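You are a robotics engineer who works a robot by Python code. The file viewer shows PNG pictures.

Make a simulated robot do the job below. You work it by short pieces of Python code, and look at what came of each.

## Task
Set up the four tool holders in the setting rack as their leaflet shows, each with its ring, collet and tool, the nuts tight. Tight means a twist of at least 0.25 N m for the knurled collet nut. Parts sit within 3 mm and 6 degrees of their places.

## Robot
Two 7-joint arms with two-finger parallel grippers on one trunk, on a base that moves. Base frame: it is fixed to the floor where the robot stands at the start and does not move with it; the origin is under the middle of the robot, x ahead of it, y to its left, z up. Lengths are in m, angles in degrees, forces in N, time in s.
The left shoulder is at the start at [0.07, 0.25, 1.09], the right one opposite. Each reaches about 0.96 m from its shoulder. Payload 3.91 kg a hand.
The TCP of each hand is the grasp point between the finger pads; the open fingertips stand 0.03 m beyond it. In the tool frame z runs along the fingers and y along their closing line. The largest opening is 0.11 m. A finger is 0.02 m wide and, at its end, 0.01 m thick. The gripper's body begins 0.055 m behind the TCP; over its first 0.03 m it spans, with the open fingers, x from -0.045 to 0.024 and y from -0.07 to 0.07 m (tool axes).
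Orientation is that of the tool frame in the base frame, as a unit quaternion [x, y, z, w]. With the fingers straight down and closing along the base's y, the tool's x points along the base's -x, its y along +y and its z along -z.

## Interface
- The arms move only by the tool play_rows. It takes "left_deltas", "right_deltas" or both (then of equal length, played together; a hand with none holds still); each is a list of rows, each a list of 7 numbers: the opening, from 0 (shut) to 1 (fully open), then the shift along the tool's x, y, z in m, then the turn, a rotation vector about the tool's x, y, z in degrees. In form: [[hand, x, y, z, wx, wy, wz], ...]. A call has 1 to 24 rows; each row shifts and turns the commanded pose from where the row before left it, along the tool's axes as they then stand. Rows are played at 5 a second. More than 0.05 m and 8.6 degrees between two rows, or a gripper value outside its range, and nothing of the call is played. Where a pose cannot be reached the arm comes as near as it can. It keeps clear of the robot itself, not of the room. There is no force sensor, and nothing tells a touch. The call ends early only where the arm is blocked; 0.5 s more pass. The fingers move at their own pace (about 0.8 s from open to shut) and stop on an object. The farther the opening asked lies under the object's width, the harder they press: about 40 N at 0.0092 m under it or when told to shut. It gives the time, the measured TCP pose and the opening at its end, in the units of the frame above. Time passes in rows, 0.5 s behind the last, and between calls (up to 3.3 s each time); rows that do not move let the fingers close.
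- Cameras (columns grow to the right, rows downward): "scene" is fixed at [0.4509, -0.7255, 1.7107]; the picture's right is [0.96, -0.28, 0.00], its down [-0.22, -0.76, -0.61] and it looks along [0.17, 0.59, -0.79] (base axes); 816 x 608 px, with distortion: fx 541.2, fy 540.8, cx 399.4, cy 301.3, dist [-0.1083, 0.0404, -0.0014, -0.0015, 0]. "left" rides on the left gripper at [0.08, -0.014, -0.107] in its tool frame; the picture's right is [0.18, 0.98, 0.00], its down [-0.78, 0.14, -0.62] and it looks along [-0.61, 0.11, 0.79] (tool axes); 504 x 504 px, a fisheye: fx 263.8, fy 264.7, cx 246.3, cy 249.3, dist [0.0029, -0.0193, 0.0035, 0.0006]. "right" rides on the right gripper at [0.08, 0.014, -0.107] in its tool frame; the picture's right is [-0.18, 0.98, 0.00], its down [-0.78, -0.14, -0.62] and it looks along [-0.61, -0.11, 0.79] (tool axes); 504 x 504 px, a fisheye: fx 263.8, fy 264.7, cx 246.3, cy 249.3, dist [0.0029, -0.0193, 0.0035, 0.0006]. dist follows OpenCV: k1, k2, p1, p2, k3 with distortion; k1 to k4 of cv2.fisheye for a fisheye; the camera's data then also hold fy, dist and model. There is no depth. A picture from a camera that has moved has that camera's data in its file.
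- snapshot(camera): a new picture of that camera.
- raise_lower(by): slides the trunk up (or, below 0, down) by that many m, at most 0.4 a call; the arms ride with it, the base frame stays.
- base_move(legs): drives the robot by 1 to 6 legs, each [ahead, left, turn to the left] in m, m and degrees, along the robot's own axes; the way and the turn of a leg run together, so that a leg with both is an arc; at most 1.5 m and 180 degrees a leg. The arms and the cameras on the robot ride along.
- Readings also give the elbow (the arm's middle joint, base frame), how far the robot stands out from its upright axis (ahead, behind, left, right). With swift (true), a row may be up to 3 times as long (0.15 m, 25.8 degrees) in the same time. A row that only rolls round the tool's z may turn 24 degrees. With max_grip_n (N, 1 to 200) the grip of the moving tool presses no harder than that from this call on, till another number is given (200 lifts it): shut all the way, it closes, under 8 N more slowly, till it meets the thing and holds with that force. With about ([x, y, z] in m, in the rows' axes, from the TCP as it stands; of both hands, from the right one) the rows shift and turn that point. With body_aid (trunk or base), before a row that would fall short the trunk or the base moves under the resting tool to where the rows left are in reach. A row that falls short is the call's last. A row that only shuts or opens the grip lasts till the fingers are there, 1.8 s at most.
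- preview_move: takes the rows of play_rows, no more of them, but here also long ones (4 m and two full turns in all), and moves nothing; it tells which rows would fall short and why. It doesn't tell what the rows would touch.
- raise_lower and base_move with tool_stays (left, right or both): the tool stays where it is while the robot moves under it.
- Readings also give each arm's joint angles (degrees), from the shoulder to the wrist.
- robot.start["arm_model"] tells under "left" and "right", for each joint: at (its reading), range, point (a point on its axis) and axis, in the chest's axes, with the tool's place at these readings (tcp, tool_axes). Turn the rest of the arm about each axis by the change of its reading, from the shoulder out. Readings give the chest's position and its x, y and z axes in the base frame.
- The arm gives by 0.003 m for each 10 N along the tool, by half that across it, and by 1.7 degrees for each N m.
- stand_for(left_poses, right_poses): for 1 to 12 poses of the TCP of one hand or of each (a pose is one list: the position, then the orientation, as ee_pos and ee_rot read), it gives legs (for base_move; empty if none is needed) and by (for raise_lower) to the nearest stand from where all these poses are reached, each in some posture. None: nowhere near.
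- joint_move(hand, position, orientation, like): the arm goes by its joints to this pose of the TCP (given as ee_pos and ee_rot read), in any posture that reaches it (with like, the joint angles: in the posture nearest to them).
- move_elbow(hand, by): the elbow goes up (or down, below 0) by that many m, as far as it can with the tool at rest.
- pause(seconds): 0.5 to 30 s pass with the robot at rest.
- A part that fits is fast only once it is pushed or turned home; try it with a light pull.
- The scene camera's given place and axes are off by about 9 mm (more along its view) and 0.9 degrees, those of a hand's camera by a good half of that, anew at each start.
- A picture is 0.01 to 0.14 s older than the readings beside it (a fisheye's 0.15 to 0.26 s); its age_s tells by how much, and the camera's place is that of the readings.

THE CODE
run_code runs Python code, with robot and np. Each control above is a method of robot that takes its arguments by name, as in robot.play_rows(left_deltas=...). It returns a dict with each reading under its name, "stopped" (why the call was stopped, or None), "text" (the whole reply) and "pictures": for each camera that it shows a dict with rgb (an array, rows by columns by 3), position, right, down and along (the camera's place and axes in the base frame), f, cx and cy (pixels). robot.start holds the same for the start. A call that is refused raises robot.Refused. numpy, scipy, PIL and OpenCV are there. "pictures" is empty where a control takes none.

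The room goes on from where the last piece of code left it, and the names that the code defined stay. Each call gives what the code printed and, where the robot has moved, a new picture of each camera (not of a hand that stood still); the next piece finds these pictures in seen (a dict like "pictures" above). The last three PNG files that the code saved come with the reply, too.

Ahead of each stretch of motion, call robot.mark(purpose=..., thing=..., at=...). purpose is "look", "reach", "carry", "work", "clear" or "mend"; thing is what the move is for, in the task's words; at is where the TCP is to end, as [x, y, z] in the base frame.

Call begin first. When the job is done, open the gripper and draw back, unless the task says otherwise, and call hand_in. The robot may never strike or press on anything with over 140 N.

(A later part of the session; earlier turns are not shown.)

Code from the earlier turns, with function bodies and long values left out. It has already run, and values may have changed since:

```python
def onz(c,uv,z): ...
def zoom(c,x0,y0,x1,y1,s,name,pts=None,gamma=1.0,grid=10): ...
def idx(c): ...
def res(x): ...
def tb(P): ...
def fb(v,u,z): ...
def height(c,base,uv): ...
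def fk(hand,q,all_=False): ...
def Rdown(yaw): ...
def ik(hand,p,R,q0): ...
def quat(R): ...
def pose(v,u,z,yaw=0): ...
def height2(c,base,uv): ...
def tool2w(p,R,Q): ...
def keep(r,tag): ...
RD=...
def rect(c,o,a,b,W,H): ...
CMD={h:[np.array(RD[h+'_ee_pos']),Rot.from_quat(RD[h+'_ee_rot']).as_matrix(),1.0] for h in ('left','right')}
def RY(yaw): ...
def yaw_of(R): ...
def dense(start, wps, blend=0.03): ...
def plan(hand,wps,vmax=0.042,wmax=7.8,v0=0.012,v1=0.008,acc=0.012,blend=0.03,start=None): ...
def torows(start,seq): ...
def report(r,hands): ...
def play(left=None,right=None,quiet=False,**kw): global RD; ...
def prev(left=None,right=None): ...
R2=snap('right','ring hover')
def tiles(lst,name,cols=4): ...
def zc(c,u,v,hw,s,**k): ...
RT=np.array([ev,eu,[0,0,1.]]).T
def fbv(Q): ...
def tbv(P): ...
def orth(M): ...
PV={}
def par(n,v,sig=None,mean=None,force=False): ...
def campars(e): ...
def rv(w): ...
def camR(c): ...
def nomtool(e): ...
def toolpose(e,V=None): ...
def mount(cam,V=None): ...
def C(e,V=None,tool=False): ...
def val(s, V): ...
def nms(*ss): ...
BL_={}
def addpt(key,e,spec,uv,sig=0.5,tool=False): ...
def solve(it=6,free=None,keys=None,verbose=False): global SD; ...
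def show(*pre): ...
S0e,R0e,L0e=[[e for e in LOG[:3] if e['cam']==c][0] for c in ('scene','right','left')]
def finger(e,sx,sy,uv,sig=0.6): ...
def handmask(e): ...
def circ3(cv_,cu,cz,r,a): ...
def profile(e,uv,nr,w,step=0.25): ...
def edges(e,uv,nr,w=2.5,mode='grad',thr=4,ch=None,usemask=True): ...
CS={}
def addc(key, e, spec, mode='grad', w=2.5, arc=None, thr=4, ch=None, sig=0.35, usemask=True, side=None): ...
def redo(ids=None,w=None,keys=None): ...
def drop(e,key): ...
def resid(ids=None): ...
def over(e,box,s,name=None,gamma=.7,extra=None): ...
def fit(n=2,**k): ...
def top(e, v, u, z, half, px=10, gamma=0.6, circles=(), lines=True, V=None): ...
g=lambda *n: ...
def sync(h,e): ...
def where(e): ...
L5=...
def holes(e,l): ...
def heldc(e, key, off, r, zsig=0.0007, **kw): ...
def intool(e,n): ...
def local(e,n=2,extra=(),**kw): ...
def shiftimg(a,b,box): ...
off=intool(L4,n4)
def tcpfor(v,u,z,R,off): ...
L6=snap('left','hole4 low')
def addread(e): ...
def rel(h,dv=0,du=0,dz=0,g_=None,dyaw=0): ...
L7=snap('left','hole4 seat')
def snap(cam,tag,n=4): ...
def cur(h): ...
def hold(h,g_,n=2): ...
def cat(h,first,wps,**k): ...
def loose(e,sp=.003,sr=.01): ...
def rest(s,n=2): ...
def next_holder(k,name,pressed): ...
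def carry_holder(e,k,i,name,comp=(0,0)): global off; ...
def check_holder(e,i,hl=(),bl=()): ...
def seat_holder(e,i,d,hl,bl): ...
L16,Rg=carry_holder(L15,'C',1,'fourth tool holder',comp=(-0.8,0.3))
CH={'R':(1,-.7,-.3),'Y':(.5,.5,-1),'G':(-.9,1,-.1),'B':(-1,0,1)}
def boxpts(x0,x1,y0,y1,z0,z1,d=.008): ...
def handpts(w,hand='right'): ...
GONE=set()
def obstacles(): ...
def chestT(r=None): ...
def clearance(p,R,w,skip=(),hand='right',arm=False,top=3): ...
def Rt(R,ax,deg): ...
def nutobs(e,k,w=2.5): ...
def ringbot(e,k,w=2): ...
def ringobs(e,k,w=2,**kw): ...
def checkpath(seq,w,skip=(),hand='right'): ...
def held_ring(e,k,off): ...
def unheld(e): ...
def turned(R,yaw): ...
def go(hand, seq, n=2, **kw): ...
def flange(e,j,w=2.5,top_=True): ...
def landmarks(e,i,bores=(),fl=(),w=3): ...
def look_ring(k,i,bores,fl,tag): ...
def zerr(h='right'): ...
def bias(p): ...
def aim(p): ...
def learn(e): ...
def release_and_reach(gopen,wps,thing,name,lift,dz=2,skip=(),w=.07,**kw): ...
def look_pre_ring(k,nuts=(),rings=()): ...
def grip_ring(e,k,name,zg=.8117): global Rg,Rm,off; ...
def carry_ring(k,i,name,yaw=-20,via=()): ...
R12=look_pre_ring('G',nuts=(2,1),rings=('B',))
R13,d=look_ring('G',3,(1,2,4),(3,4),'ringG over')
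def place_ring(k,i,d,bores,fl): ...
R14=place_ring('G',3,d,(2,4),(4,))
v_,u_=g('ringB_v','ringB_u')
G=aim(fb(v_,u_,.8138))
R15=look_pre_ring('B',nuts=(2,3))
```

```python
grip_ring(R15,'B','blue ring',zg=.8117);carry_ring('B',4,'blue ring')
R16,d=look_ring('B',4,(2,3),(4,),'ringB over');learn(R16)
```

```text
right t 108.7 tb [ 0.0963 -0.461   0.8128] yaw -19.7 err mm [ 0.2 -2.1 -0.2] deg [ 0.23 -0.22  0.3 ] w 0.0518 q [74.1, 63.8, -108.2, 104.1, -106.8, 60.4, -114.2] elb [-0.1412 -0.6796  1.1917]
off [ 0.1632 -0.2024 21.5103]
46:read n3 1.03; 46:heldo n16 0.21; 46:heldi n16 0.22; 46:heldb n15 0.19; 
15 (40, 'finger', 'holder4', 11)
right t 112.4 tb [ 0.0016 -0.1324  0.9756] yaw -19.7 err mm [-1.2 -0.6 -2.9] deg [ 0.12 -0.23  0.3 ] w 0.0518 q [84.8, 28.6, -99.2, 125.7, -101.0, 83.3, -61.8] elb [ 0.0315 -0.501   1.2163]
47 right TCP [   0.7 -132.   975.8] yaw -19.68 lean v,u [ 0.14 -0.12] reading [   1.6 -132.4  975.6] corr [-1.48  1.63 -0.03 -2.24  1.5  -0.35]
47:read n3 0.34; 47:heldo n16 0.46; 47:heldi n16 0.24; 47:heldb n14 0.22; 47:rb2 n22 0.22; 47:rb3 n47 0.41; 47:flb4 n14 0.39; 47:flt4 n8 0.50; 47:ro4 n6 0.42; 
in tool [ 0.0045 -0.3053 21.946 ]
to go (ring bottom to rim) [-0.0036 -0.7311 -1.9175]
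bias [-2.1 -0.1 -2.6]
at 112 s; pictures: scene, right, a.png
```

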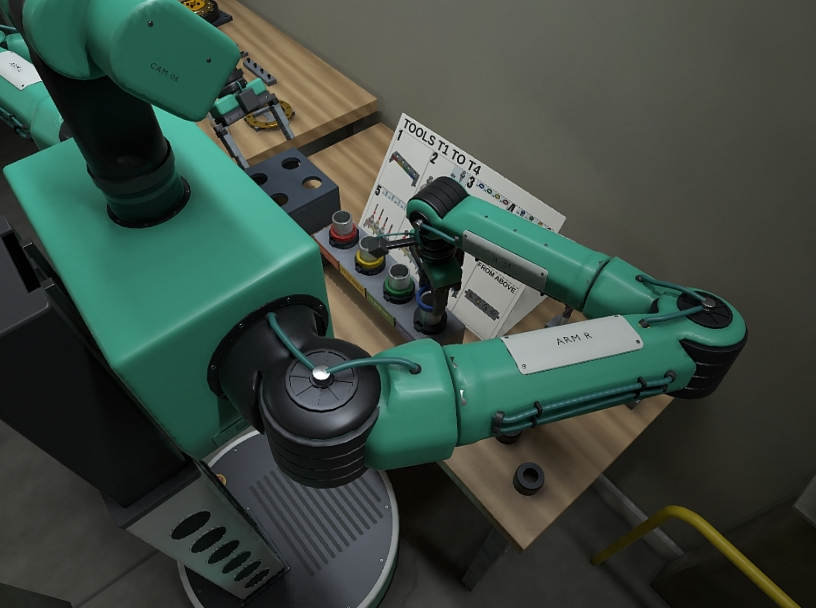

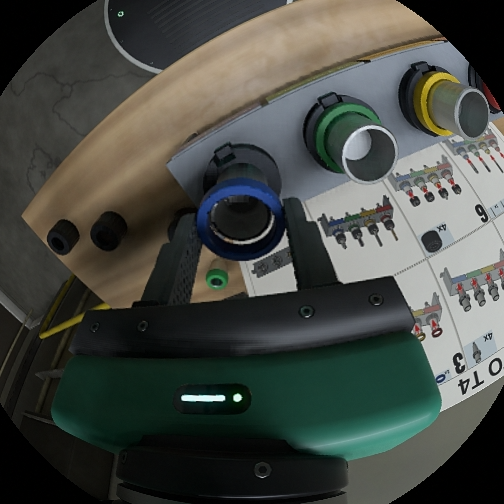

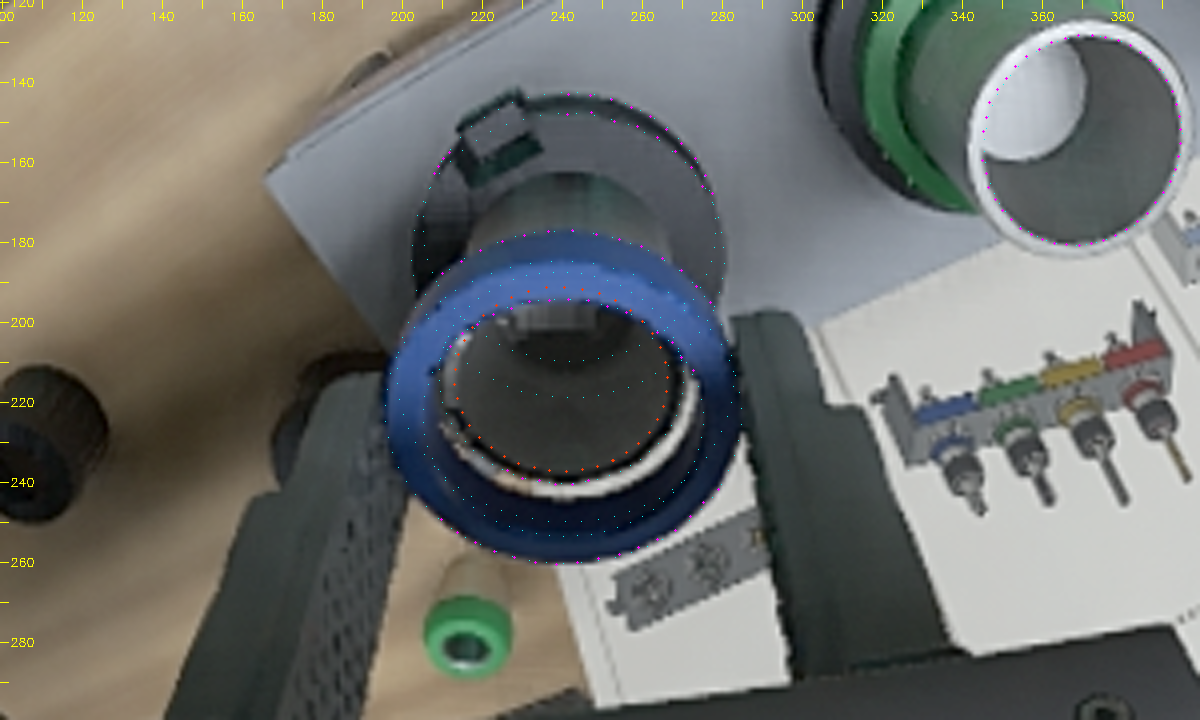

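```python
R17=place_ring('B',4,d,(3,),())
for k in list(BL_):
    if k[0]==R17['id']: BL_.pop(k);CS.pop(k,None)
fit(1,w=2);show('mright','mleft','z','hole','r')
vG,uG=g('colG_v','colG_u')
a=np.linspace(0,6.28,40)
exG=np.vstack([circ3(vG,uG,z,r_,a) for z,r_ in ((.7795,.0125),(.8195,.007),(.8195,.013),(.808,.017))])
tiles([over(R12,(360,170,460,270),7,extra=exG),zoom(R12,360,170,460,270,7,None,gamma=.7)],'b.png',2)
zoom(R12,400,300,504,380,8,'c.png',gamma=.7)
```

```text
right t 113.4 tb [ 0.0012 -0.1341  0.9685] yaw -19.7 err mm [-1.6 -1.5 -2.1] deg [ 0.12 -0.23  0.3 ] w 0.0518 q [84.1, 28.6, -99.7, 125.4, -101.9, 82.9, -62.0] elb [ 0.0322 -0.4998  1.2101]
right t 115.0 tb [ 0.001  -0.1331  0.9269] yaw -19.6 err mm [-1.8 -0.5 -1.9] deg [ 0.12 -0.23  0.41] w 0.0518 q [80.7, 28.2, -103.1, 123.4, -107.0, 80.2, -62.4] elb [ 0.0293 -0.4998  1.1867]
give 0.9909530908908115
48 right TCP [   0.6 -133.1  928. ] yaw -19.84 lean v,u [0.23 0.16] reading [   1.  -133.1  926.9] corr [-1.49 -0.09 -0.56  0.83  2.01 -1.02]
48:read n3 0.49; 48:heldi n16 0.29; 48:heldb n15 0.31; 48:rb3 n48 0.26; 48:rb4 n34 0.21; 
H48r_v=0.31(0.19) H48r_u=-133.06(0.15) H48r_z=906.81(0.38)
hole4_v=0.64(0.00) hole4_u=-133.02(0.00)
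zfl=894.80(0.00) zflb=879.28(0.00)
in tool [ 0.3828 -0.1761 21.1739]
mright0=4.31(0.17) mright1=-0.91(0.24) mright2=-2.49(0.45) mright3=5.51(0.89) mright4=-6.11(0.84) mright5=-2.51(0.69)
mleft0=7.56(0.10) mleft1=-1.78(0.23) mleft2=9.46(0.44) mleft3=-5.36(0.82) mleft4=-3.83(0.67) mleft5=9.96(0.60)
zr=878.88(0.46) zh=941.11(0.44) zt=779.52(0.51) zs=878.89(0.50) zl=1044.78(1.06) zring=790.41(0.49) zfl=893.04(0.93) zh2=939.04(0.00) znut=812.20(0.49) zcol=818.93(1.96) zblk=811.83(1.37) zflb=879.41(0.46)
hole1_v=4.31(0.23) hole1_u=136.74(0.13) hole2_v=2.75(0.23) hole2_u=46.92(0.12) hole3_v=1.79(0.23) hole3_u=-43.31(0.13) hole4_v=0.96(0.24) hole4_u=-132.95(0.16)
rackc_v=49.05(0.44) rackc_u=185.44(0.38) rackc2_v=-40.26(0.47) rackc2_u=187.28(0.49) ringY_v=-26.40(0.23) ringY_u=-271.09(0.17) ringG_v=101.03(0.25) ringG_u=-349.92(0.20) ringB_v=96.65(0.26) ringB_u=-460.35(0.24) ringR_v=322.63(0.28) ringR_u=-429.23(0.28) rhole=22.59(0.03) rrim=17.92(0.05) rringo=26.31(0.06) rfl=30.50(0.18) rbore=16.82(0.02) rackd_v=-43.00(0.00) rackd_u=-183.00(0.00) rsh=22.78(0.05) rringi=20.72(0.05) rnuto=23.06(0.05) rnuti=13.10(0.03) rcol=16.50(0.00) rflb=30.64(0.06) rro=18.99(0.08)
at 115 s; pictures: scene, right, a.png, b.png, c.png
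```

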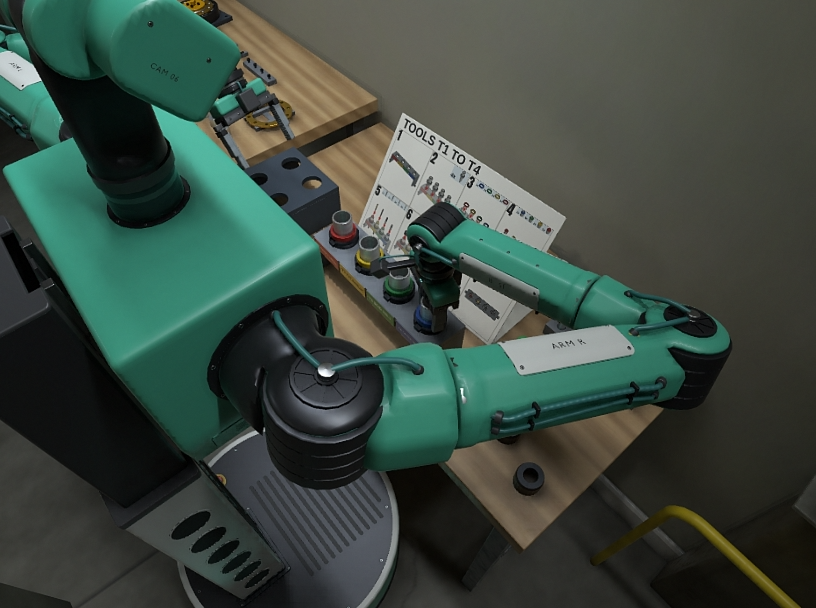

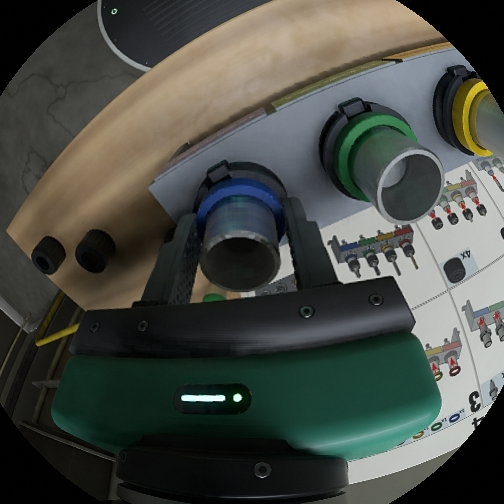

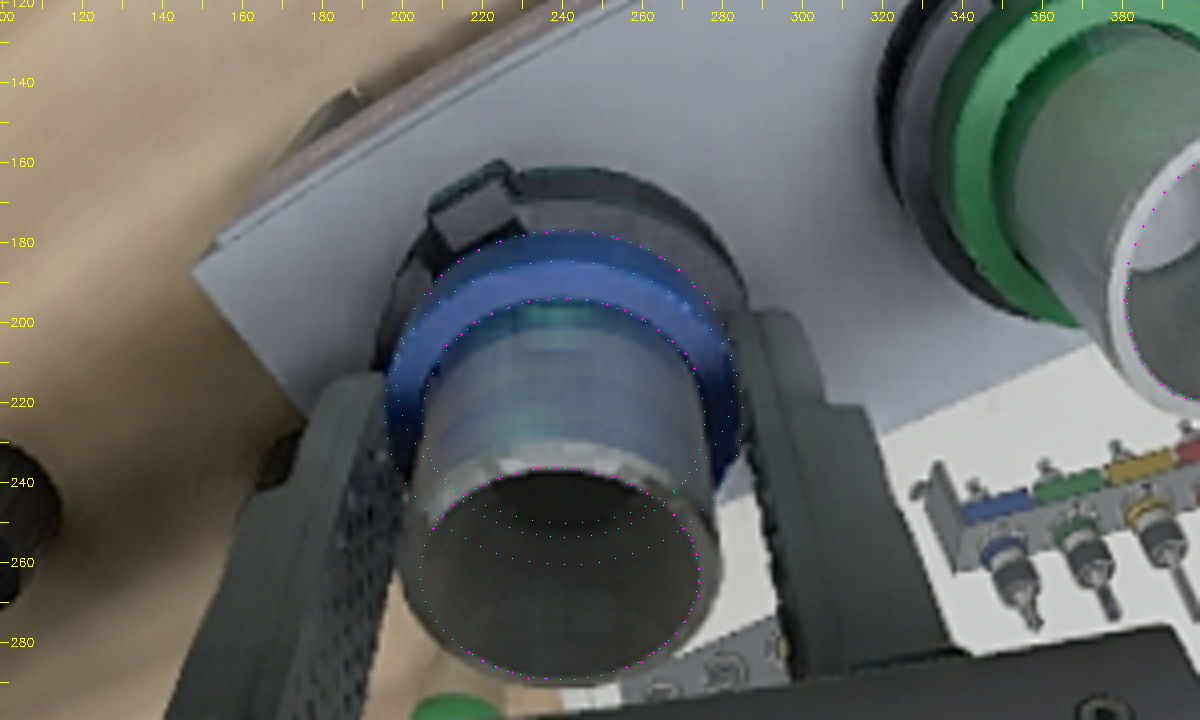

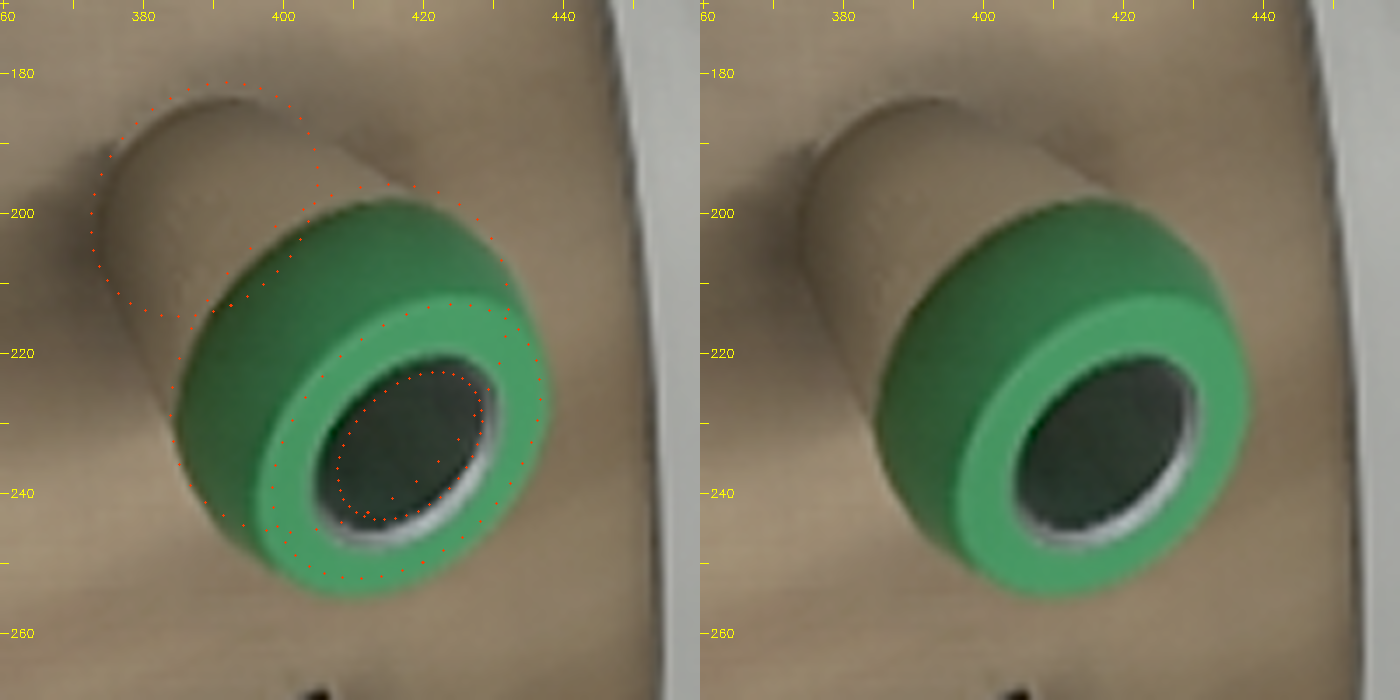

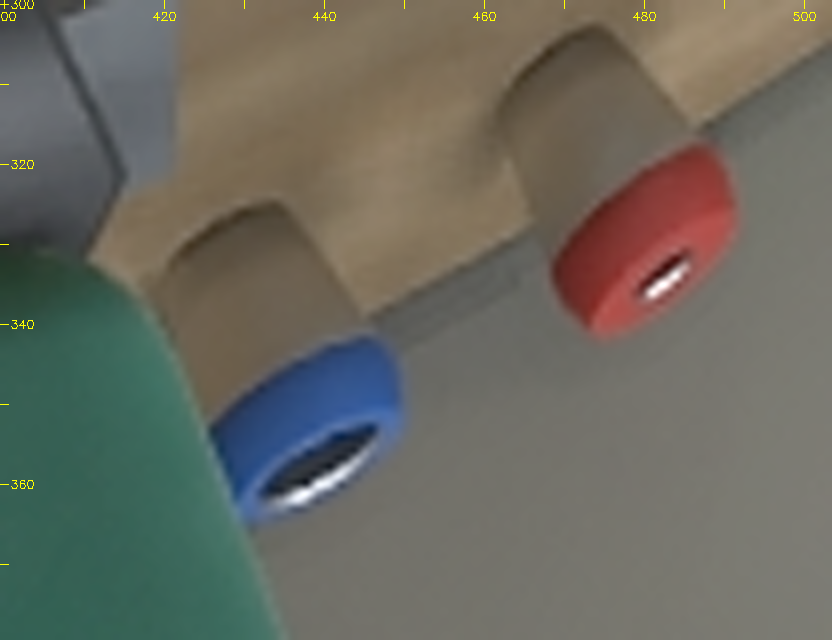

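```python
cS=C(S0e)
for uv in [(589.5,487),(630,526),(666.5,561.5)]: print(tbv(onz(cS,uv,0)))
for h in (0.08,0.1,0.12):print(tbv(onz(cS,(602,473),h)),tbv(onz(cS,(685,551),h)))
par('rct',.0145);par('rcw',.0165);par('zcw',.8095);par('rcb',.0118);PV['zcol']=.8195
for k,r_ in zip('RYGB',(.0055,.0065,.009,.0105)): par('rci'+k,r_)
def colspec(k,vs,us,zs_):
    dz=lambda n:[zs_,n,(-1,'zcol')] if zs_!='zcol' else n
    return dict(i=(vs,us,zs_,'rci'+k),o=(vs,us,zs_,'rct'),w=(vs,us,dz('zcw'),'rcw'),b=(vs,us,dz('zt'),'rcb'))
def colobs(e,k,w=2.5,parts='iow',key=None,spec=None):
    sp_=spec or colspec(k,f'col{k}_v',f'col{k}_u','zcol');key=key or 'col'+k
    if 'i' in parts: addc(key+'i',e,sp_['i'],mode='+',ch=CH[k],w=w,thr=4)
    if 'o' in parts: addc(key+'o',e,sp_['o'],mode='-',ch=CH[k],w=w,side=('far',45),thr=4)
    if 'w' in parts: addc(key+'w',e,sp_['w'],mode='-',ch=CH[k],w=w,side=('near',70),thr=4)
    if 'b' in parts: addc(key+'b',e,sp_['b'],mode='+',w=w,side=('near',45),thr=2)
colobs(R12,'G',3,'iowb')
for e in (R16,L5,L6,L7): colobs(e,'G',2.5,'iw')
for k in 'RYB': colobs(R2,k,2,'iw')
for k in 'RB': colobs(R12,k,3,'w');addc('col'+k+'i',R12,colspec(k,f'col{k}_v',f'col{k}_u','zcol')['i'],mode='+',ch=CH[k],w=2,usemask=False)
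fit(2,w=2);show('col','rc','zc','zt');resid([R12['id'],R2['id']])
tiles([over(R12,(360,170,460,270),6),over(R2,(355,35,455,135),6)],'a.png',2)
```

```text
[[ 0.3994 -0.5225  0.    ]]
[[ 0.3991 -0.6863  0.    ]]
[[ 0.3981 -0.8262  0.    ]]
[[ 0.4257 -0.5209  0.08  ]] [[ 0.4255 -0.8325  0.08  ]]
[[ 0.4154 -0.521   0.1   ]] [[ 0.4153 -0.8288  0.1   ]]
[[ 0.4052 -0.5211  0.12  ]] [[ 0.405  -0.8251  0.12  ]]
colG_v=137.79(0.30) colG_u=-258.76(0.18) colR_v=345.86(0.42) colR_u=-167.68(0.36) colB_v=344.77(0.39) colB_u=-232.21(0.31) colY_v=341.13(1.23) colY_u=-90.63(1.70)
rcol=16.50(0.00) rct=14.27(0.14) rcw=16.42(0.15) rcb=12.25(0.23) rciR=5.92(0.18) rciY=6.50(0.00) rciG=9.07(0.07) rciB=10.32(0.14)
zcol=819.15(0.52) zcw=808.22(0.55)
zt=779.52(0.51)
7:f1-1 n2 0.91; 7:f11 n2 1.07; 7:f-11 n2 1.58; 7:ringRo n17 0.12; 7:ringRi n10 0.20; 7:ringGo n18 0.17; 7:ringGi n11 0.15; 7:ringBo n17 0.13; 7:ringBi n10 0.18; 7:pcolR n2 0.69; 7:pcolB n2 0.38; 7:pcolY n2 0.00; 7:ptEnd n2 0.52; 7:ttEnd n2 0.39; 7:ptDrill n2 0.77; 7:ttDrill n2 0.36; 7:ttCham n2 0.14; 7:ptReam n2 0.05; 7:ttReam n2 0.15; 7:tBR n2 0.13; 7:nut4o n17 0.20; 7:nut4i n22 0.32; 41:read n3 1.33; 41:ringGo n20 0.22; 41:ringGi n16 0.30; 41:ringGb n16 0.18; 41:nut2o n16 0.11; 41:nut2i n48 0.28; 41:nut1o n17 0.12; 41:nut1i n48 0.30; 41:ringBo n10 0.10; 41:ringBi n8 0.26; 41:colGi n33 0.56; 41:colGo n12 0.22; 41:colGw n18 0.40; 41:colGb n9 0.16; 7:colRi n8 0.10; 7:colRw n8 0.13; 7:colBi n16 0.27; 7:colBw n9 0.34; 41:colRw n8 0.20; 41:colRi n8 0.21; 41:colBi n15 0.43;
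at 115 s; pictures: a.png
```

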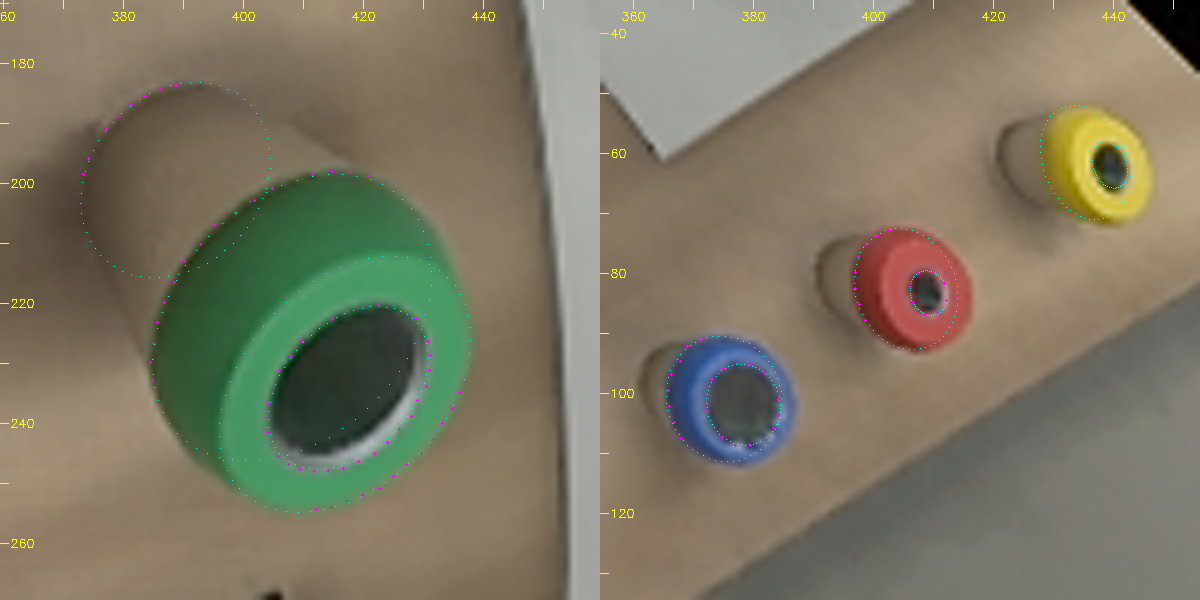

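```python
_obst=obstacles
def obstacles():
    ob=_obst();ob['wall']=lambda Q:np.maximum(.412+.0113*(Q[:,1]+.52)-Q[:,0],0);return ob
def handpts(w,hand='right'):
    o={};hw=max(.062,w/2+.02)
    o['finger']=np.vstack([boxpts(-.01,.01,s*w/2,s*(w/2+.01),.005,.03,.005) for s in (1,-1)]+[boxpts(-.011,.011,s*w/2,s*(w/2+.018),-.055,.005) for s in (1,-1)])
    o['body']=np.vstack([boxpts(-.024,.024,-hw,hw,-.115,-.055),boxpts(-.045,-.024,-.045,.045,-.115,-.07)])
    a=np.linspace(0,6.28,24);o['wrist']=np.vstack([np.c_[r_*np.cos(a),r_*np.sin(a),z+0*a] for z,r_ in [(-.12,.04),(-.14,.04),(-.16,.05),(-.18,.058),(-.2,.058),(-.22,.05)]])
    y=.016 if hand=='right' else -.016
    o['cam']=boxpts(.068,.11,y-.018,y+.018,-.138,-.093)
    return o
def colgrasp(k,yaw,tilt):
    R=Rt(RY(yaw),'y',tilt);cp=np.array([0.0,0,.0275]) if tilt==0 else np.array([-.004*np.sign(tilt),0,.026])
    return fb(*g(f'col{k}_v',f'col{k}_u'),.809)-R@cp,R
for k,opts in (('G',[(y,0) for y in (0,-20,-40,20)]),('B',[(y,t) for y in (-30,-50,-70,-90) for t in (0,15)]),('R',[(y,t) for y in (-70,-90,-105,-120) for t in (20,30,40)]),('Y',[(y,t) for y in (-90,-105,-120) for t in (30,40,50)])):
    for y,t in opts:
        p,R=colgrasp(k,y,t)
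        sk=['col'+k]+{'G':[],'B':['colG'],'R':['colB'],'Y':['colB','colR']}[k]
        print(k,y,t,clearance(p,R,.05,skip=sk,arm=True))
```

```text
G 0 0 ([(0, 'body', 'leaflet'), (6, 'finger', 'leaflet'), (34, 'wrist', 'leaflet')], [78.0, 39.0, -108.0, 101.0, -105.0, 67.0, -113.0], np.float64(0.0))
G -20 0 ([(0, 'body', 'leaflet'), (6, 'finger', 'leaflet'), (34, 'wrist', 'leaflet')], [76.0, 39.0, -106.0, 101.0, -106.0, 68.0, -94.0], np.float64(0.0))
G -40 0 ([(0, 'body', 'leaflet'), (10, 'finger', 'leaflet'), (33, 'wrist', 'leaflet')], [75.0, 39.0, -104.0, 101.0, -107.0, 69.0, -74.0], np.float64(0.0))
G 20 0 ([(0, 'body', 'leaflet'), (5, 'finger', 'leaflet'), (29, 'body', 'tEnd')], [79.0, 39.0, -109.0, 101.0, -105.0, 66.0, -133.0], np.float64(0.0))
B -30 0 ([(9, 'body', 'wall'), (13, 'finger', 'colR'), (13, 'wrist', 'wall')], [74.0, 16.0, -95.0, 49.0, -96.0, 73.0, -115.0], np.float64(0.0))
B -30 15 ([(-27, 'forearm', 'wall'), (0, 'body', 'wall'), (0, 'wrist', 'wall')], [71.0, 8.0, -87.0, 27.0, -88.0, 84.0, -132.0], np.float64(0.0))
B -50 0 ([(7, 'body', 'wall'), (13, 'wrist', 'wall'), (18, 'forearm', 'wall')], [73.0, 16.0, -95.0, 49.0, -96.0, 73.0, -95.0], np.float64(0.0))
B -50 15 ([(-15, 'forearm', 'wall'), (0, 'body', 'wall'), (0, 'wrist', 'wall')], [71.0, 13.0, -86.0, 35.0, -86.0, 79.0, -110.0], np.float64(0.0))
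B -70 0 ([(4, 'body', 'wall'), (12, 'wrist', 'wall'), (18, 'forearm', 'wall')], [73.0, 16.0, -94.0, 49.0, -97.0, 73.0, -75.0], np.float64(0.0))
B -70 15 ([(0, 'body', 'wall'), (0, 'forearm', 'wall'), (0, 'wrist', 'wall')], [70.0, 17.0, -86.0, 43.0, -86.0, 74.0, -87.0], np.float64(0.0))
B -90 0 ([(8, 'body', 'wall'), (13, 'wrist', 'wall'), (19, 'forearm', 'wall')], [73.0, 16.0, -94.0, 49.0, -97.0, 73.0, -55.0], np.float64(0.0))
B -90 15 ([(8, 'body', 'wall'), (12, 'wrist', 'wall'), (18, 'forearm', 'wall')], [70.0, 21.0, -87.0, 50.0, -88.0, 68.0, -64.0], np.float64(0.0))
R -70 20 ([(-7, 'forearm', 'wall'), (0, 'body', 'wall'), (0, 'wrist', 'wall')], [69.0, 10.0, -83.0, 36.0, -84.0, 74.0, -89.0], np.float64(0.0))
R -70 30 ([(-19, 'forearm', 'wall'), (0, 'body', 'wall'), (0, 'wrist', 'wall')], [67.0, 9.0, -77.0, 28.0, -78.0, 77.0, -98.0], np.float64(0.0))
R -70 40 ([(-29, 'forearm', 'wall'), (0, 'body', 'wall'), (0, 'wrist', 'wall')], [68.0, 1.0, -70.0, 7.0, -73.0, 84.0, -113.0], np.float64(0.7))
R -90 20 ([(7, 'body', 'wall'), (11, 'wrist', 'wall'), (17, 'forearm', 'wall')], [68.0, 16.0, -84.0, 48.0, -87.0, 66.0, -63.0], np.float64(0.0))
R -90 30 ([(7, 'body', 'wall'), (11, 'wrist', 'wall'), (17, 'forearm', 'wall')], [65.0, 18.0, -79.0, 47.0, -80.0, 64.0, -71.0], np.float64(0.0))
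R -90 40 ([(7, 'body', 'wall'), (11, 'wrist', 'wall'), (17, 'forearm', 'wall')], [61.0, 19.0, -72.0, 44.0, -74.0, 64.0, -80.0], np.float64(0.0))
R -105 20 ([(10, 'body', 'wall'), (19, 'forearm', 'leaflet'), (21, 'cam', 'wall')], [68.0, 19.0, -86.0, 54.0, -91.0, 60.0, -43.0], np.float64(0.0))
R -105 30 ([(14, 'body', 'wall'), (27, 'cam', 'wall'), (28, 'finger', 'wall')], [65.0, 22.0, -82.0, 56.0, -86.0, 55.0, -50.0], np.float64(0.0))
R -105 40 ([(18, 'body', 'wall'), (29, 'finger', 'wall'), (30, 'forearm', 'tDrill')], [60.0, 24.0, -76.0, 57.0, -79.0, 51.0, -59.0], np.float64(0.0))
R -120 20 ([(8, 'cam', 'wall'), (8, 'forearm', 'leaflet'), (15, 'wrist', 'leaflet')], [68.0, 20.0, -87.0, 59.0, -97.0, 57.0, -23.0], np.float64(0.0))
R -120 30 ([(21, 'cam', 'wall'), (22, 'wrist', 'leaflet'), (24, 'body', 'wall')], [65.0, 25.0, -84.0, 64.0, -95.0, 48.0, -26.0], np.float64(0.0))
R -120 40 ([(26, 'body', 'tEnd'), (27, 'forearm', 'tDrill'), (31, 'body', 'wall')], [61.0, 28.0, -81.0, 66.0, -91.0, 39.0, -33.0], np.float64(0.0))
Y -90 30 ([(-8, 'forearm', 'leaflet'), (13, 'body', 'wall'), (17, 'wrist', 'wall')], [65.0, 11.0, -80.0, 44.0, -83.0, 62.0, -66.0], np.float64(0.0))
Y -90 40 ([(13, 'body', 'wall'), (16, 'wrist', 'wall'), (18, 'forearm', 'leaflet')], [62.0, 12.0, -73.0, 43.0, -77.0, 61.0, -75.0], np.float64(0.0))
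Y -90 50 ([(12, 'body', 'wall'), (16, 'wrist', 'wall'), (22, 'forearm', 'wall')], [58.0, 12.0, -66.0, 40.0, -70.0, 62.0, -85.0], np.float64(0.0))
Y -105 30 ([(-16, 'forearm', 'leaflet'), (20, 'body', 'wall'), (20, 'wrist', 'leaflet')], [65.0, 15.0, -83.0, 54.0, -89.0, 53.0, -44.0], np.float64(0.0))
Y -105 40 ([(8, 'forearm', 'leaflet'), (23, 'body', 'wall'), (26, 'wrist', 'leaflet')], [61.0, 18.0, -77.0, 56.0, -83.0, 48.0, -52.0], np.float64(0.0))
Y -105 50 ([(19, 'forearm', 'tDrill'), (21, 'forearm', 'tEnd'), (27, 'body', 'wall')], [56.0, 19.0, -70.0, 55.0, -76.0, 45.0, -64.0], np.float64(0.0))
Y -120 30 ([(-32, 'forearm', 'leaflet'), (0, 'wrist', 'leaflet'), (27, 'cam', 'wall')], [65.0, 17.0, -85.0, 61.0, -100.0, 48.0, -19.0], np.float64(0.0))
Y -120 40 ([(-15, 'forearm', 'leaflet'), (0, 'wrist', 'leaflet'), (37, 'body', 'wall')], [61.0, 21.0, -81.0, 65.0, -98.0, 39.0, -24.0], np.float64(0.0))
Y -120 50 ([(2, 'forearm', 'leaflet'), (4, 'wrist', 'leaflet'), (18, 'forearm', 'tEnd')], [56.0, 23.0, -78.0, 66.0, -92.0, 30.0, -34.0], np.float64(0.0))
at 115 s; pictures: none, as the robot has not moved
```

```python
for k,opts in (('G',[(-60,0),(-75,0),(35,0),(45,0),(-70,15),(-80,15),(-90,15),(-70,25),(-90,25)]),('B',[(-110,15),(-120,15),(-110,25),(-120,25),(-135,15)]),('R',[(-112,30),(-115,35)]),('Y',[(-100,44),(-103,46),(-98,42)])):
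    for y,t in opts:
        p,R=colgrasp(k,y,t)
        sk=['col'+k]+{'G':[],'B':['colG'],'R':['colB'],'Y':['colB','colR']}[k]
        print(k,y,t,clearance(p,R,.05,skip=sk,arm=True))
print(RD['right_joint angles'])
```

```text
G -60 0 ([(0, 'body', 'leaflet'), (21, 'finger', 'leaflet'), (25, 'finger', 'nut1')], [74.0, 40.0, -102.0, 101.0, -108.0, 70.0, -54.0], np.float64(0.0))
G -75 0 ([(13, 'body', 'leaflet'), (20, 'cam', 'leaflet'), (21, 'body', 'tEnd')], [72.0, 40.0, -101.0, 101.0, -108.0, 71.0, -40.0], np.float64(0.0))
G 35 0 ([(6, 'body', 'leaflet'), (7, 'finger', 'leaflet'), (26, 'body', 'tEnd')], [80.0, 38.0, -111.0, 101.0, -104.0, 65.0, -148.0], np.float64(0.0))
G 45 0 ([(9, 'body', 'leaflet'), (12, 'finger', 'leaflet'), (23, 'body', 'tEnd')], [80.0, 38.0, -111.0, 101.0, -104.0, 65.0, -158.0], np.float64(0.0))
G -70 15 ([(10, 'body', 'tEnd'), (20, 'finger', 'nut1'), (25, 'cam', 'leaflet')], [69.0, 44.0, -97.0, 98.0, -95.0, 63.0, -58.0], np.float64(0.0))
G -80 15 ([(16, 'body', 'tEnd'), (20, 'cam', 'leaflet'), (21, 'finger', 'nut1')], [69.0, 45.0, -97.0, 99.0, -97.0, 61.0, -46.0], np.float64(0.0))
G -90 15 ([(14, 'cam', 'leaflet'), (21, 'body', 'tEnd'), (23, 'finger', 'nut1')], [68.0, 46.0, -96.0, 101.0, -101.0, 59.0, -35.0], np.float64(0.0))
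G -70 25 ([(8, 'body', 'tEnd'), (13, 'body', 'tDrill'), (20, 'finger', 'nut1')], [66.0, 46.0, -93.0, 94.0, -84.0, 60.0, -69.0], np.float64(0.0))
G -90 25 ([(21, 'body', 'tEnd'), (22, 'cam', 'leaflet'), (23, 'finger', 'nut1')], [65.0, 50.0, -94.0, 100.0, -92.0, 51.0, -45.0], np.float64(0.0))
B -110 15 ([(10, 'body', 'wall'), (12, 'cam', 'wall'), (27, 'finger', 'wall')], [70.0, 23.0, -88.0, 57.0, -93.0, 63.0, -39.0], np.float64(0.0))
B -120 15 ([(2, 'cam', 'wall'), (13, 'body', 'wall'), (25, 'finger', 'colR')], [70.0, 24.0, -89.0, 59.0, -96.0, 61.0, -26.0], np.float64(0.0))
B -110 25 ([(15, 'body', 'wall'), (21, 'cam', 'wall'), (28, 'finger', 'wall')], [66.0, 28.0, -84.0, 59.0, -88.0, 56.0, -44.0], np.float64(0.0))
B -120 25 ([(15, 'cam', 'wall'), (21, 'body', 'wall'), (25, 'finger', 'colR')], [67.0, 29.0, -86.0, 64.0, -93.0, 52.0, -30.0], np.float64(0.0))
B -135 15 ([(0, 'cam', 'wall'), (16, 'finger', 'colR'), (22, 'body', 'wall')], [69.0, 25.0, -89.0, 62.0, -101.0, 60.0, -7.0], np.float64(0.0))
R -112 30 ([(18, 'body', 'wall'), (24, 'cam', 'wall'), (29, 'finger', 'wall')], [65.0, 24.0, -83.0, 60.0, -89.0, 51.0, -39.0], np.float64(0.0))
R -115 35 ([(23, 'body', 'wall'), (29, 'cam', 'wall'), (31, 'finger', 'wall')], [63.0, 26.0, -82.0, 63.0, -89.0, 46.0, -38.0], np.float64(0.0))
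Y -100 44 ([(20, 'body', 'wall'), (23, 'forearm', 'leaflet'), (34, 'finger', 'wall')], [59.0, 17.0, -73.0, 52.0, -78.0, 51.0, -64.0], np.float64(0.0))
Y -103 46 ([(23, 'body', 'wall'), (24, 'forearm', 'leaflet'), (32, 'forearm', 'tDrill')], [58.0, 18.0, -73.0, 54.0, -78.0, 48.0, -62.0], np.float64(0.0))
Y -98 42 ([(18, 'body', 'wall'), (20, 'forearm', 'leaflet'), (33, 'finger', 'wall')], [60.0, 16.0, -74.0, 50.0, -78.0, 53.0, -65.0], np.float64(0.0))
[80.7, 28.2, -103.1, 123.4, -107.0, 80.2, -62.4]
at 115 s; pictures: none, as the robot has not moved
```

```python
v_,u_=g('colG_v','colG_u');G=aim(fb(v_,u_,.8385))
for y in (-78,-82,-86): print(y,clearance(fb(v_,u_,.8375),RY(y),.05,skip=['colG']))
release_and_reach(.62,[(fb(v_-.02,u_-.015,.99),RY(-78),.47,.05),(np.r_[G[:2],.92],RY(-81),.45,.03),(G,RY(-81),.45)],'blue ring','green collet',1.0,dz=0,skip=('colG','holder4'),w=.05)
def look_pre_col(k,others=(),nuts=(),box=(100,60,400,300)):
    e=snap('right',f'col{k} pre');colobs(e,k,6,'iw')
    for i in nuts: nutobs(e,f'nut{i}',4)
    for j in others: colobs(e,j,4,'iw')
    local(e,w=3);colobs(e,k,2,'iow');local(e,w=2);where(e);resid([e['id']]);show('col'+k);learn(e);over(e,box,4,'a.png');return e
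R18=look_pre_col('G',nuts=(1,))
```

```text
-78 [(16, 'body', 'leaflet'), (18, 'cam', 'leaflet'), (20, 'body', 'tEnd')]
-82 [(13, 'cam', 'leaflet'), (19, 'body', 'tEnd'), (20, 'body', 'leaflet')]
-86 [(9, 'cam', 'leaflet'), (20, 'body', 'tEnd'), (22, 'finger', 'nut1')]
rows 15 clearance (14, 'cam', 'leaflet', 11)
right t 119.3 tb [ 0.1384 -0.2575  0.8379] yaw -80.6 err mm [-0.3 -0.7 -1.2] deg [ 0.24 -0.27  0.36] w 0.0491 q [74.2, 40.0, -102.6, 101.9, -107.9, 70.5, -32.7] elb [-0.0254 -0.5691  1.1578]
49 right TCP [ 137.5 -257.   837.8] yaw -80.95 lean v,u [0.39 0.05] reading [ 138.4 -257.5  837.9] corr [-1.45 -0.12 -0.1   0.51 -0.25 -5.94]
49:read n3 0.23; 49:colGi n35 0.71; 49:colGw n18 0.18; 49:nut1o n21 0.20; 49:nut1i n40 0.32; 49:colGo n12 0.16; 
colG_v=137.79(0.00) colG_u=-258.76(0.00)
bias [-1.2 -0.2 -1.3]
at 119 s; pictures: scene, right, a.png
```

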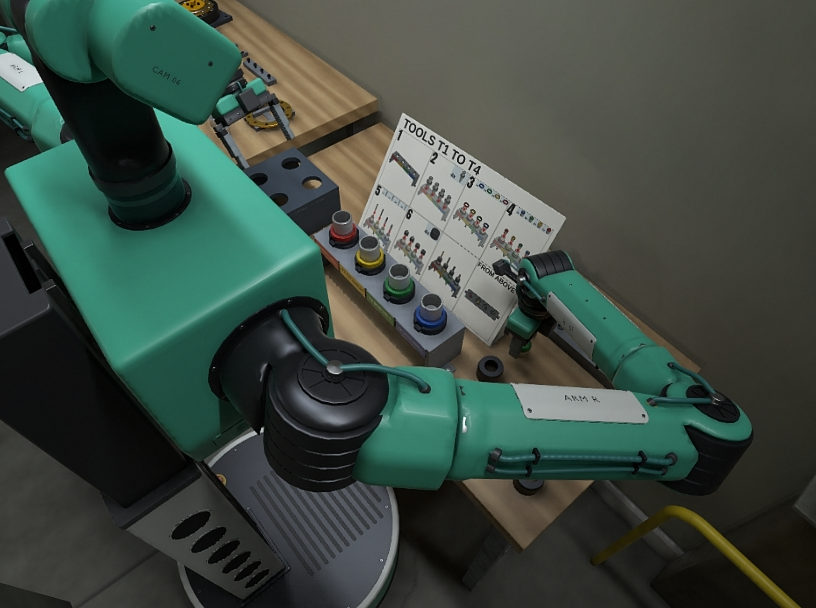

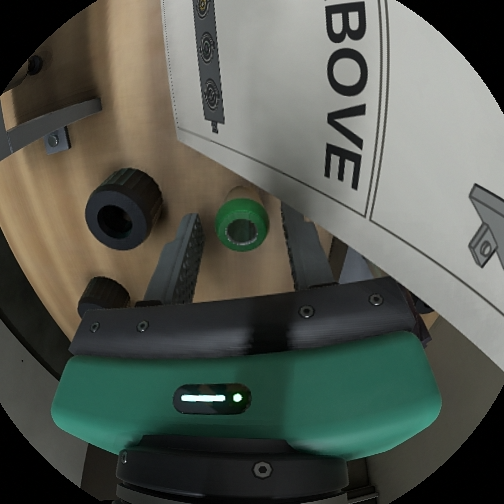

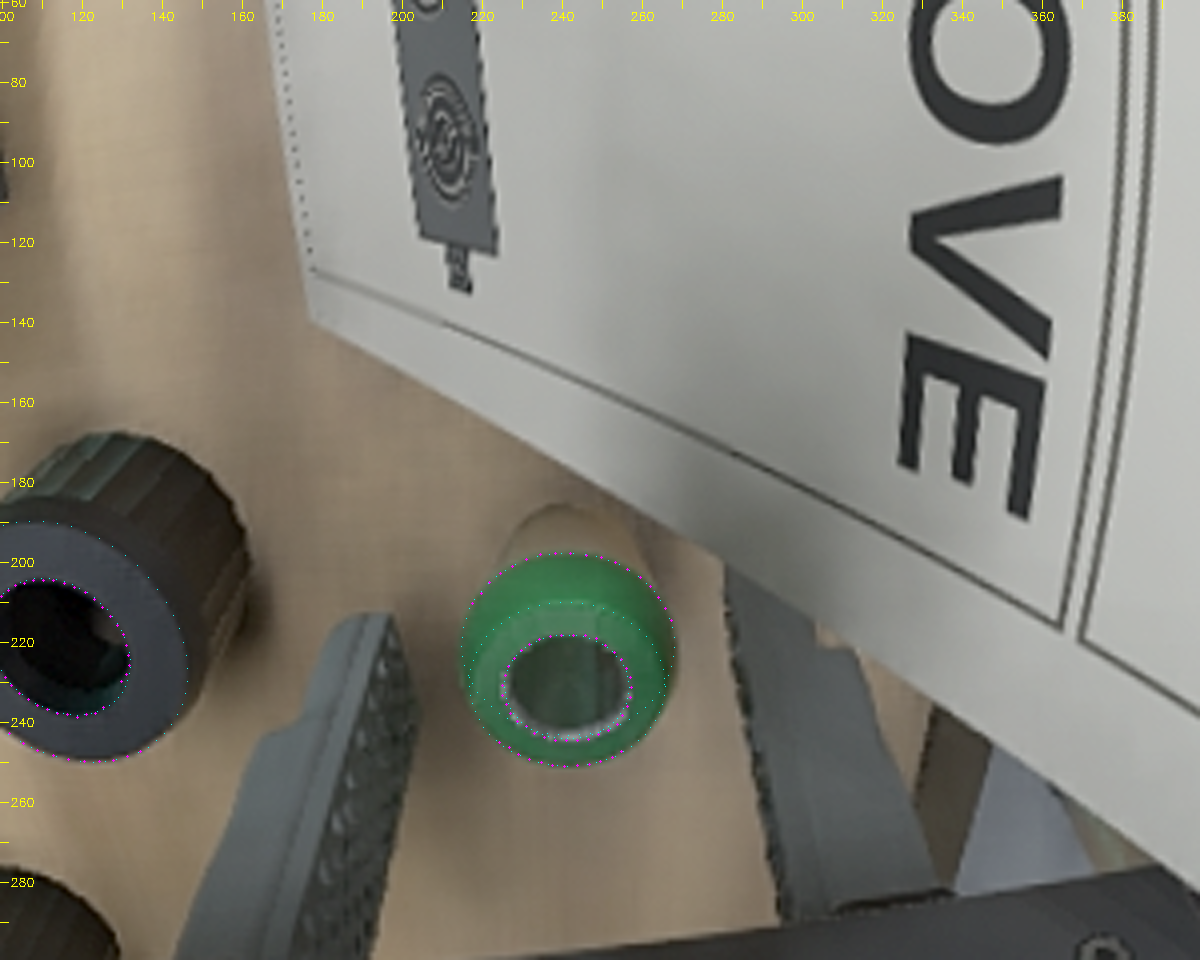

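```python
GC=0.24
def held_col(e,k,off,w=3,parts='iow'):
    p,R=toolpose(e);q=tbv(p+R@np.array(off))[0];n=f"H{e['id']}c"
    par(n+'_v',q[0],force=True);par(n+'_u',q[1],force=True);par(n+'_z',q[2],.0004,force=True)
    colobs(e,k,w,parts,key='held',spec=colspec(k,n+'_v',n+'_u',n+'_z'));return n
def grip_col(e,k,name,cp):
    # cp: where the widest circle's centre is to lie in the tool's axes
    global off,Rg
    p,Rm=toolpose(e);dP=fb(*g(f'col{k}_v',f'col{k}_u','zcw'))-Rm@np.array(cp)-p;P=CMD['right'][0]+dP;Rg=CMD['right'][1]
    print('shift',RT.T@dP*1000)
    robot.mark(purpose='reach',thing=name,at=list(p+dP))
    r=play(right=[(P,Rg,.42),(P,Rg,.34),(P,Rg,GC),(P,Rg,GC),(P,Rg,GC)])
    assert .028<r['right_gripper_width']<.036
    e2=snap('right',f'col{k} gripped');o0=Rm.T@(fb(*g(f'col{k}_v',f'col{k}_u','zcol'))-(p+dP));n=held_col(e2,k,o0);local(e2,w=2);off=intool(e2,n);print('off',o0*1000,off*1000);resid([e2['id']]);unheld(e2)
    GONE.add('col'+k);return e2
def look_col(k,i,bores,fl,tag,box=(100,100,400,300)):
    e=snap('right',tag);n=held_col(e,k,off,w=2);landmarks(e,i,bores,fl)
    local(e,w=1.5);where(e);resid([e['id']]);print('in tool',intool(e,n)*1000)
    d=np.array([PV[f'hole{i}_v']-PV[n+'_v'],PV[f'hole{i}_u']-PV[n+'_u'],PV[n+'_z']-PV['zh']])*1000;print('to go v,u; top over rim',d)
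    over(e,box,4,'a.png',extra=circ3(*g(f'hole{i}_v',f'hole{i}_u','zh','rbore'),np.linspace(0,6.28,40)));unheld(e)
    return e,d
R19=grip_col(R18,'G','green collet',(0,0,.0288))
c=cur('right');E=aim(tcpfor(*g('hole3_v','hole3_u'),PV['zh']+.031,Rg,off))
seq=plan('right',[(fb(c[0],c[1],.93),Rg,GC,.02),(fb(c[0]-.03,c[1],1.03),Rg,GC,.04),(np.r_[E[:2],1.03],Rg,GC,.02),(E,Rg,GC)],vmax=.048,v0=.006,v1=.004,acc=.011)
cl=checkpath(seq,.033);print(len(seq),cl);assert cl[0]>=8
robot.mark(purpose='carry',thing='green collet',at=list(E-[0,0,.02]))
go('right',seq)
R20,d=look_col('G',3,(2,4),(3,4),'colG over');learn(R20)
```

```text
shift [ 0.0612 -1.7891 -0.7372]
right t 120.7 tb [ 0.138  -0.2592  0.8371] yaw -80.6 err mm [-0.8 -0.5 -1.3] deg [ 0.04 -0.16  0.36] w 0.0324 q [74.1, 40.2, -102.6, 101.8, -107.8, 70.5, -33.0] elb [-0.0216 -0.5699  1.1565]
off [-0.0031  0.0742 17.8696] [ 0.7509 -0.3618 17.4444]
50:read n3 0.56; 50:heldi n36 0.68; 50:heldo n12 0.18; 50:heldw n16 0.20; 
14 (18, 'cam', 'leaflet', 0)
right t 124.2 tb [ 0.0036 -0.0433  0.9897] yaw -80.6 err mm [-0.6 -0.1 -1.8] deg [ 0.04 -0.16  0.36] w 0.0324 q [85.2, 14.8, -96.6, 116.9, -98.1, 85.2, 3.7] elb [ 0.06   -0.4104  1.216 ]
51 right TCP [  2.1 -43.7 989.9] yaw -80.57 lean v,u [ 0.29 -0.04] reading [  3.6 -43.3 989.7] corr [-0.62  0.67  0.1   2.61 -0.43  1.4 ]
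51:read n3 1.39; 51:heldi n36 0.59; 51:heldo n11 0.25; 51:heldw n15 0.13; 51:rb2 n48 0.22; 51:rb4 n13 0.79; 51:flb3 n17 0.30; 51:flt3 n11 0.18; 
in tool [ 0.8598 -0.2859 17.1908]
to go v,u; top over rim [ 0.0354 -0.388  31.573 ]
bias [-2.1 -0.5 -1.5]
at 124 s; pictures: scene, right, a.png
```

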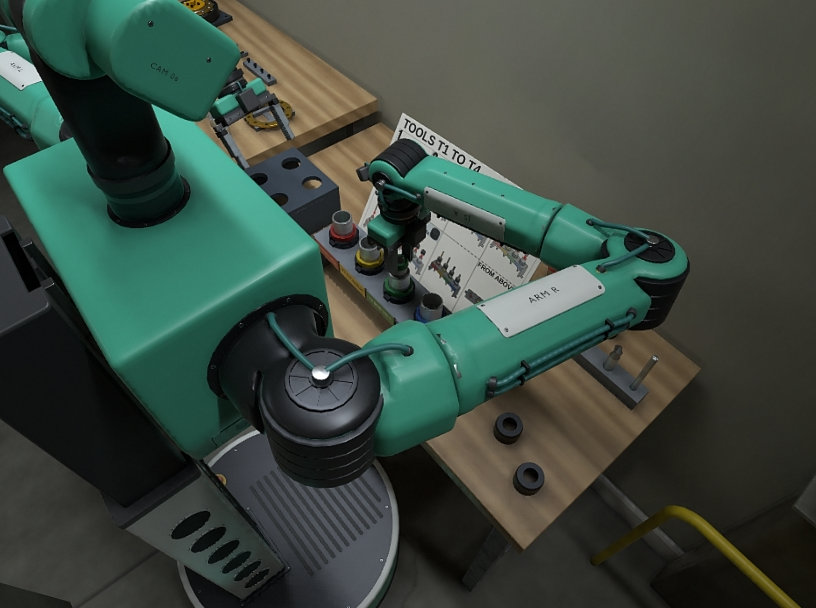

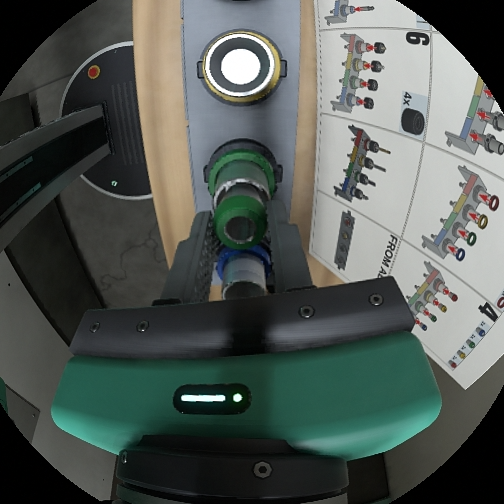

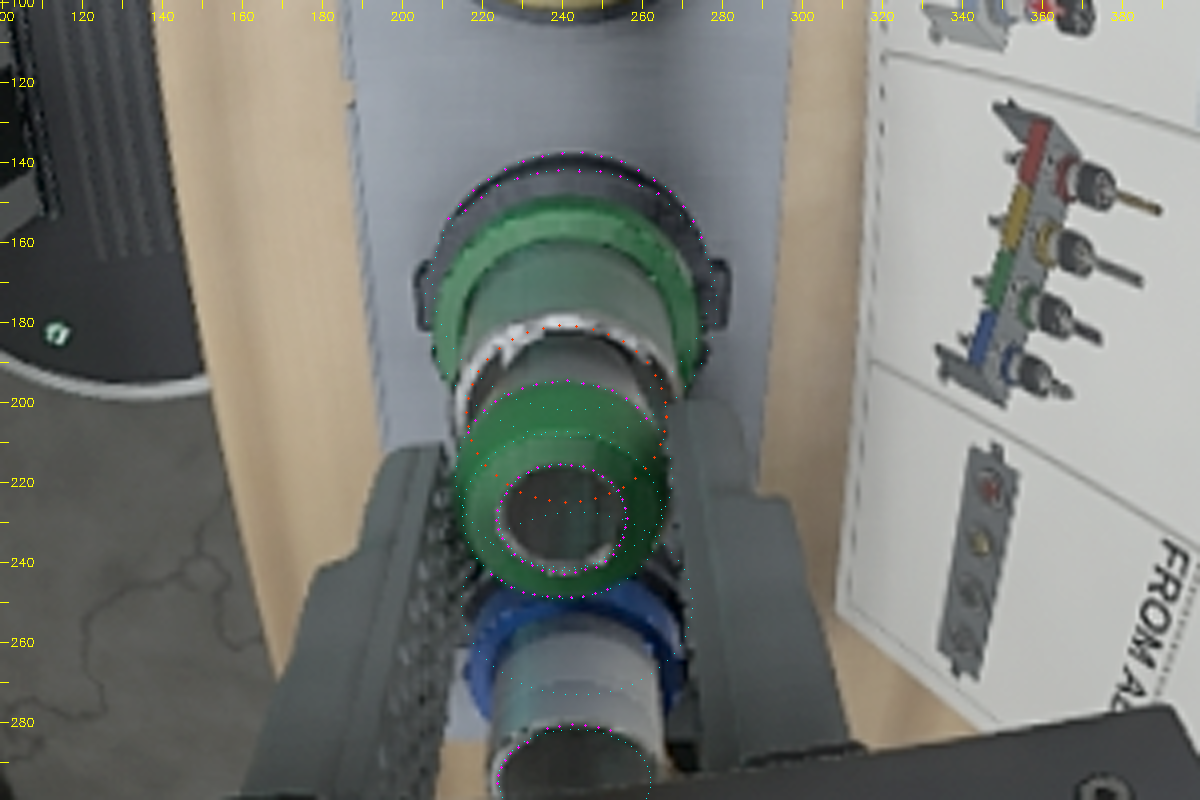

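```python
z0=zerr()
go('right',plan('right',[rel('right',d[0],d[1],-4),rel('right',d[0],d[1],-20)],vmax=.006,v0=.004,v1=.002,acc=.002,blend=.001),n=1)
print('give',zerr()-z0)
R21,d=look_col('G',3,(2,),(3,),'colG down')
LPb=snap('left','colG down');zoom(LPb,180,200,280,310,8,'b.png',gamma=.7)
```

```text
right t 125.6 tb [ 0.0007 -0.0446  0.9727] yaw -80.6 err mm [-3.5 -1.   1.2] deg [ 0.04 -0.16  0.36] w 0.0324 q [83.7, 14.7, -98.0, 116.3, -100.0, 84.2, 3.4] elb [ 0.0598 -0.4094  1.205 ]
give 3.0000000000000027
52 right TCP [  2.  -44.1 972. ] yaw -80.52 lean v,u [0.21 0.02] reading [  0.7 -44.6 972.7] corr [-0.47  0.65  0.24  2.57 -1.72  0.82]
52:read n3 1.40; 52:heldi n36 0.57; 52:heldo n12 0.12; 52:heldw n16 0.22; 52:rb2 n48 0.19; 52:flb3 n17 0.26; 52:flt3 n12 0.92; 
in tool [ 0.8271 -0.3308 17.1869]
to go v,u; top over rim [ 0.1167  0.0788 13.6915]
at 126 s; pictures: scene, right, a.png, b.png
```

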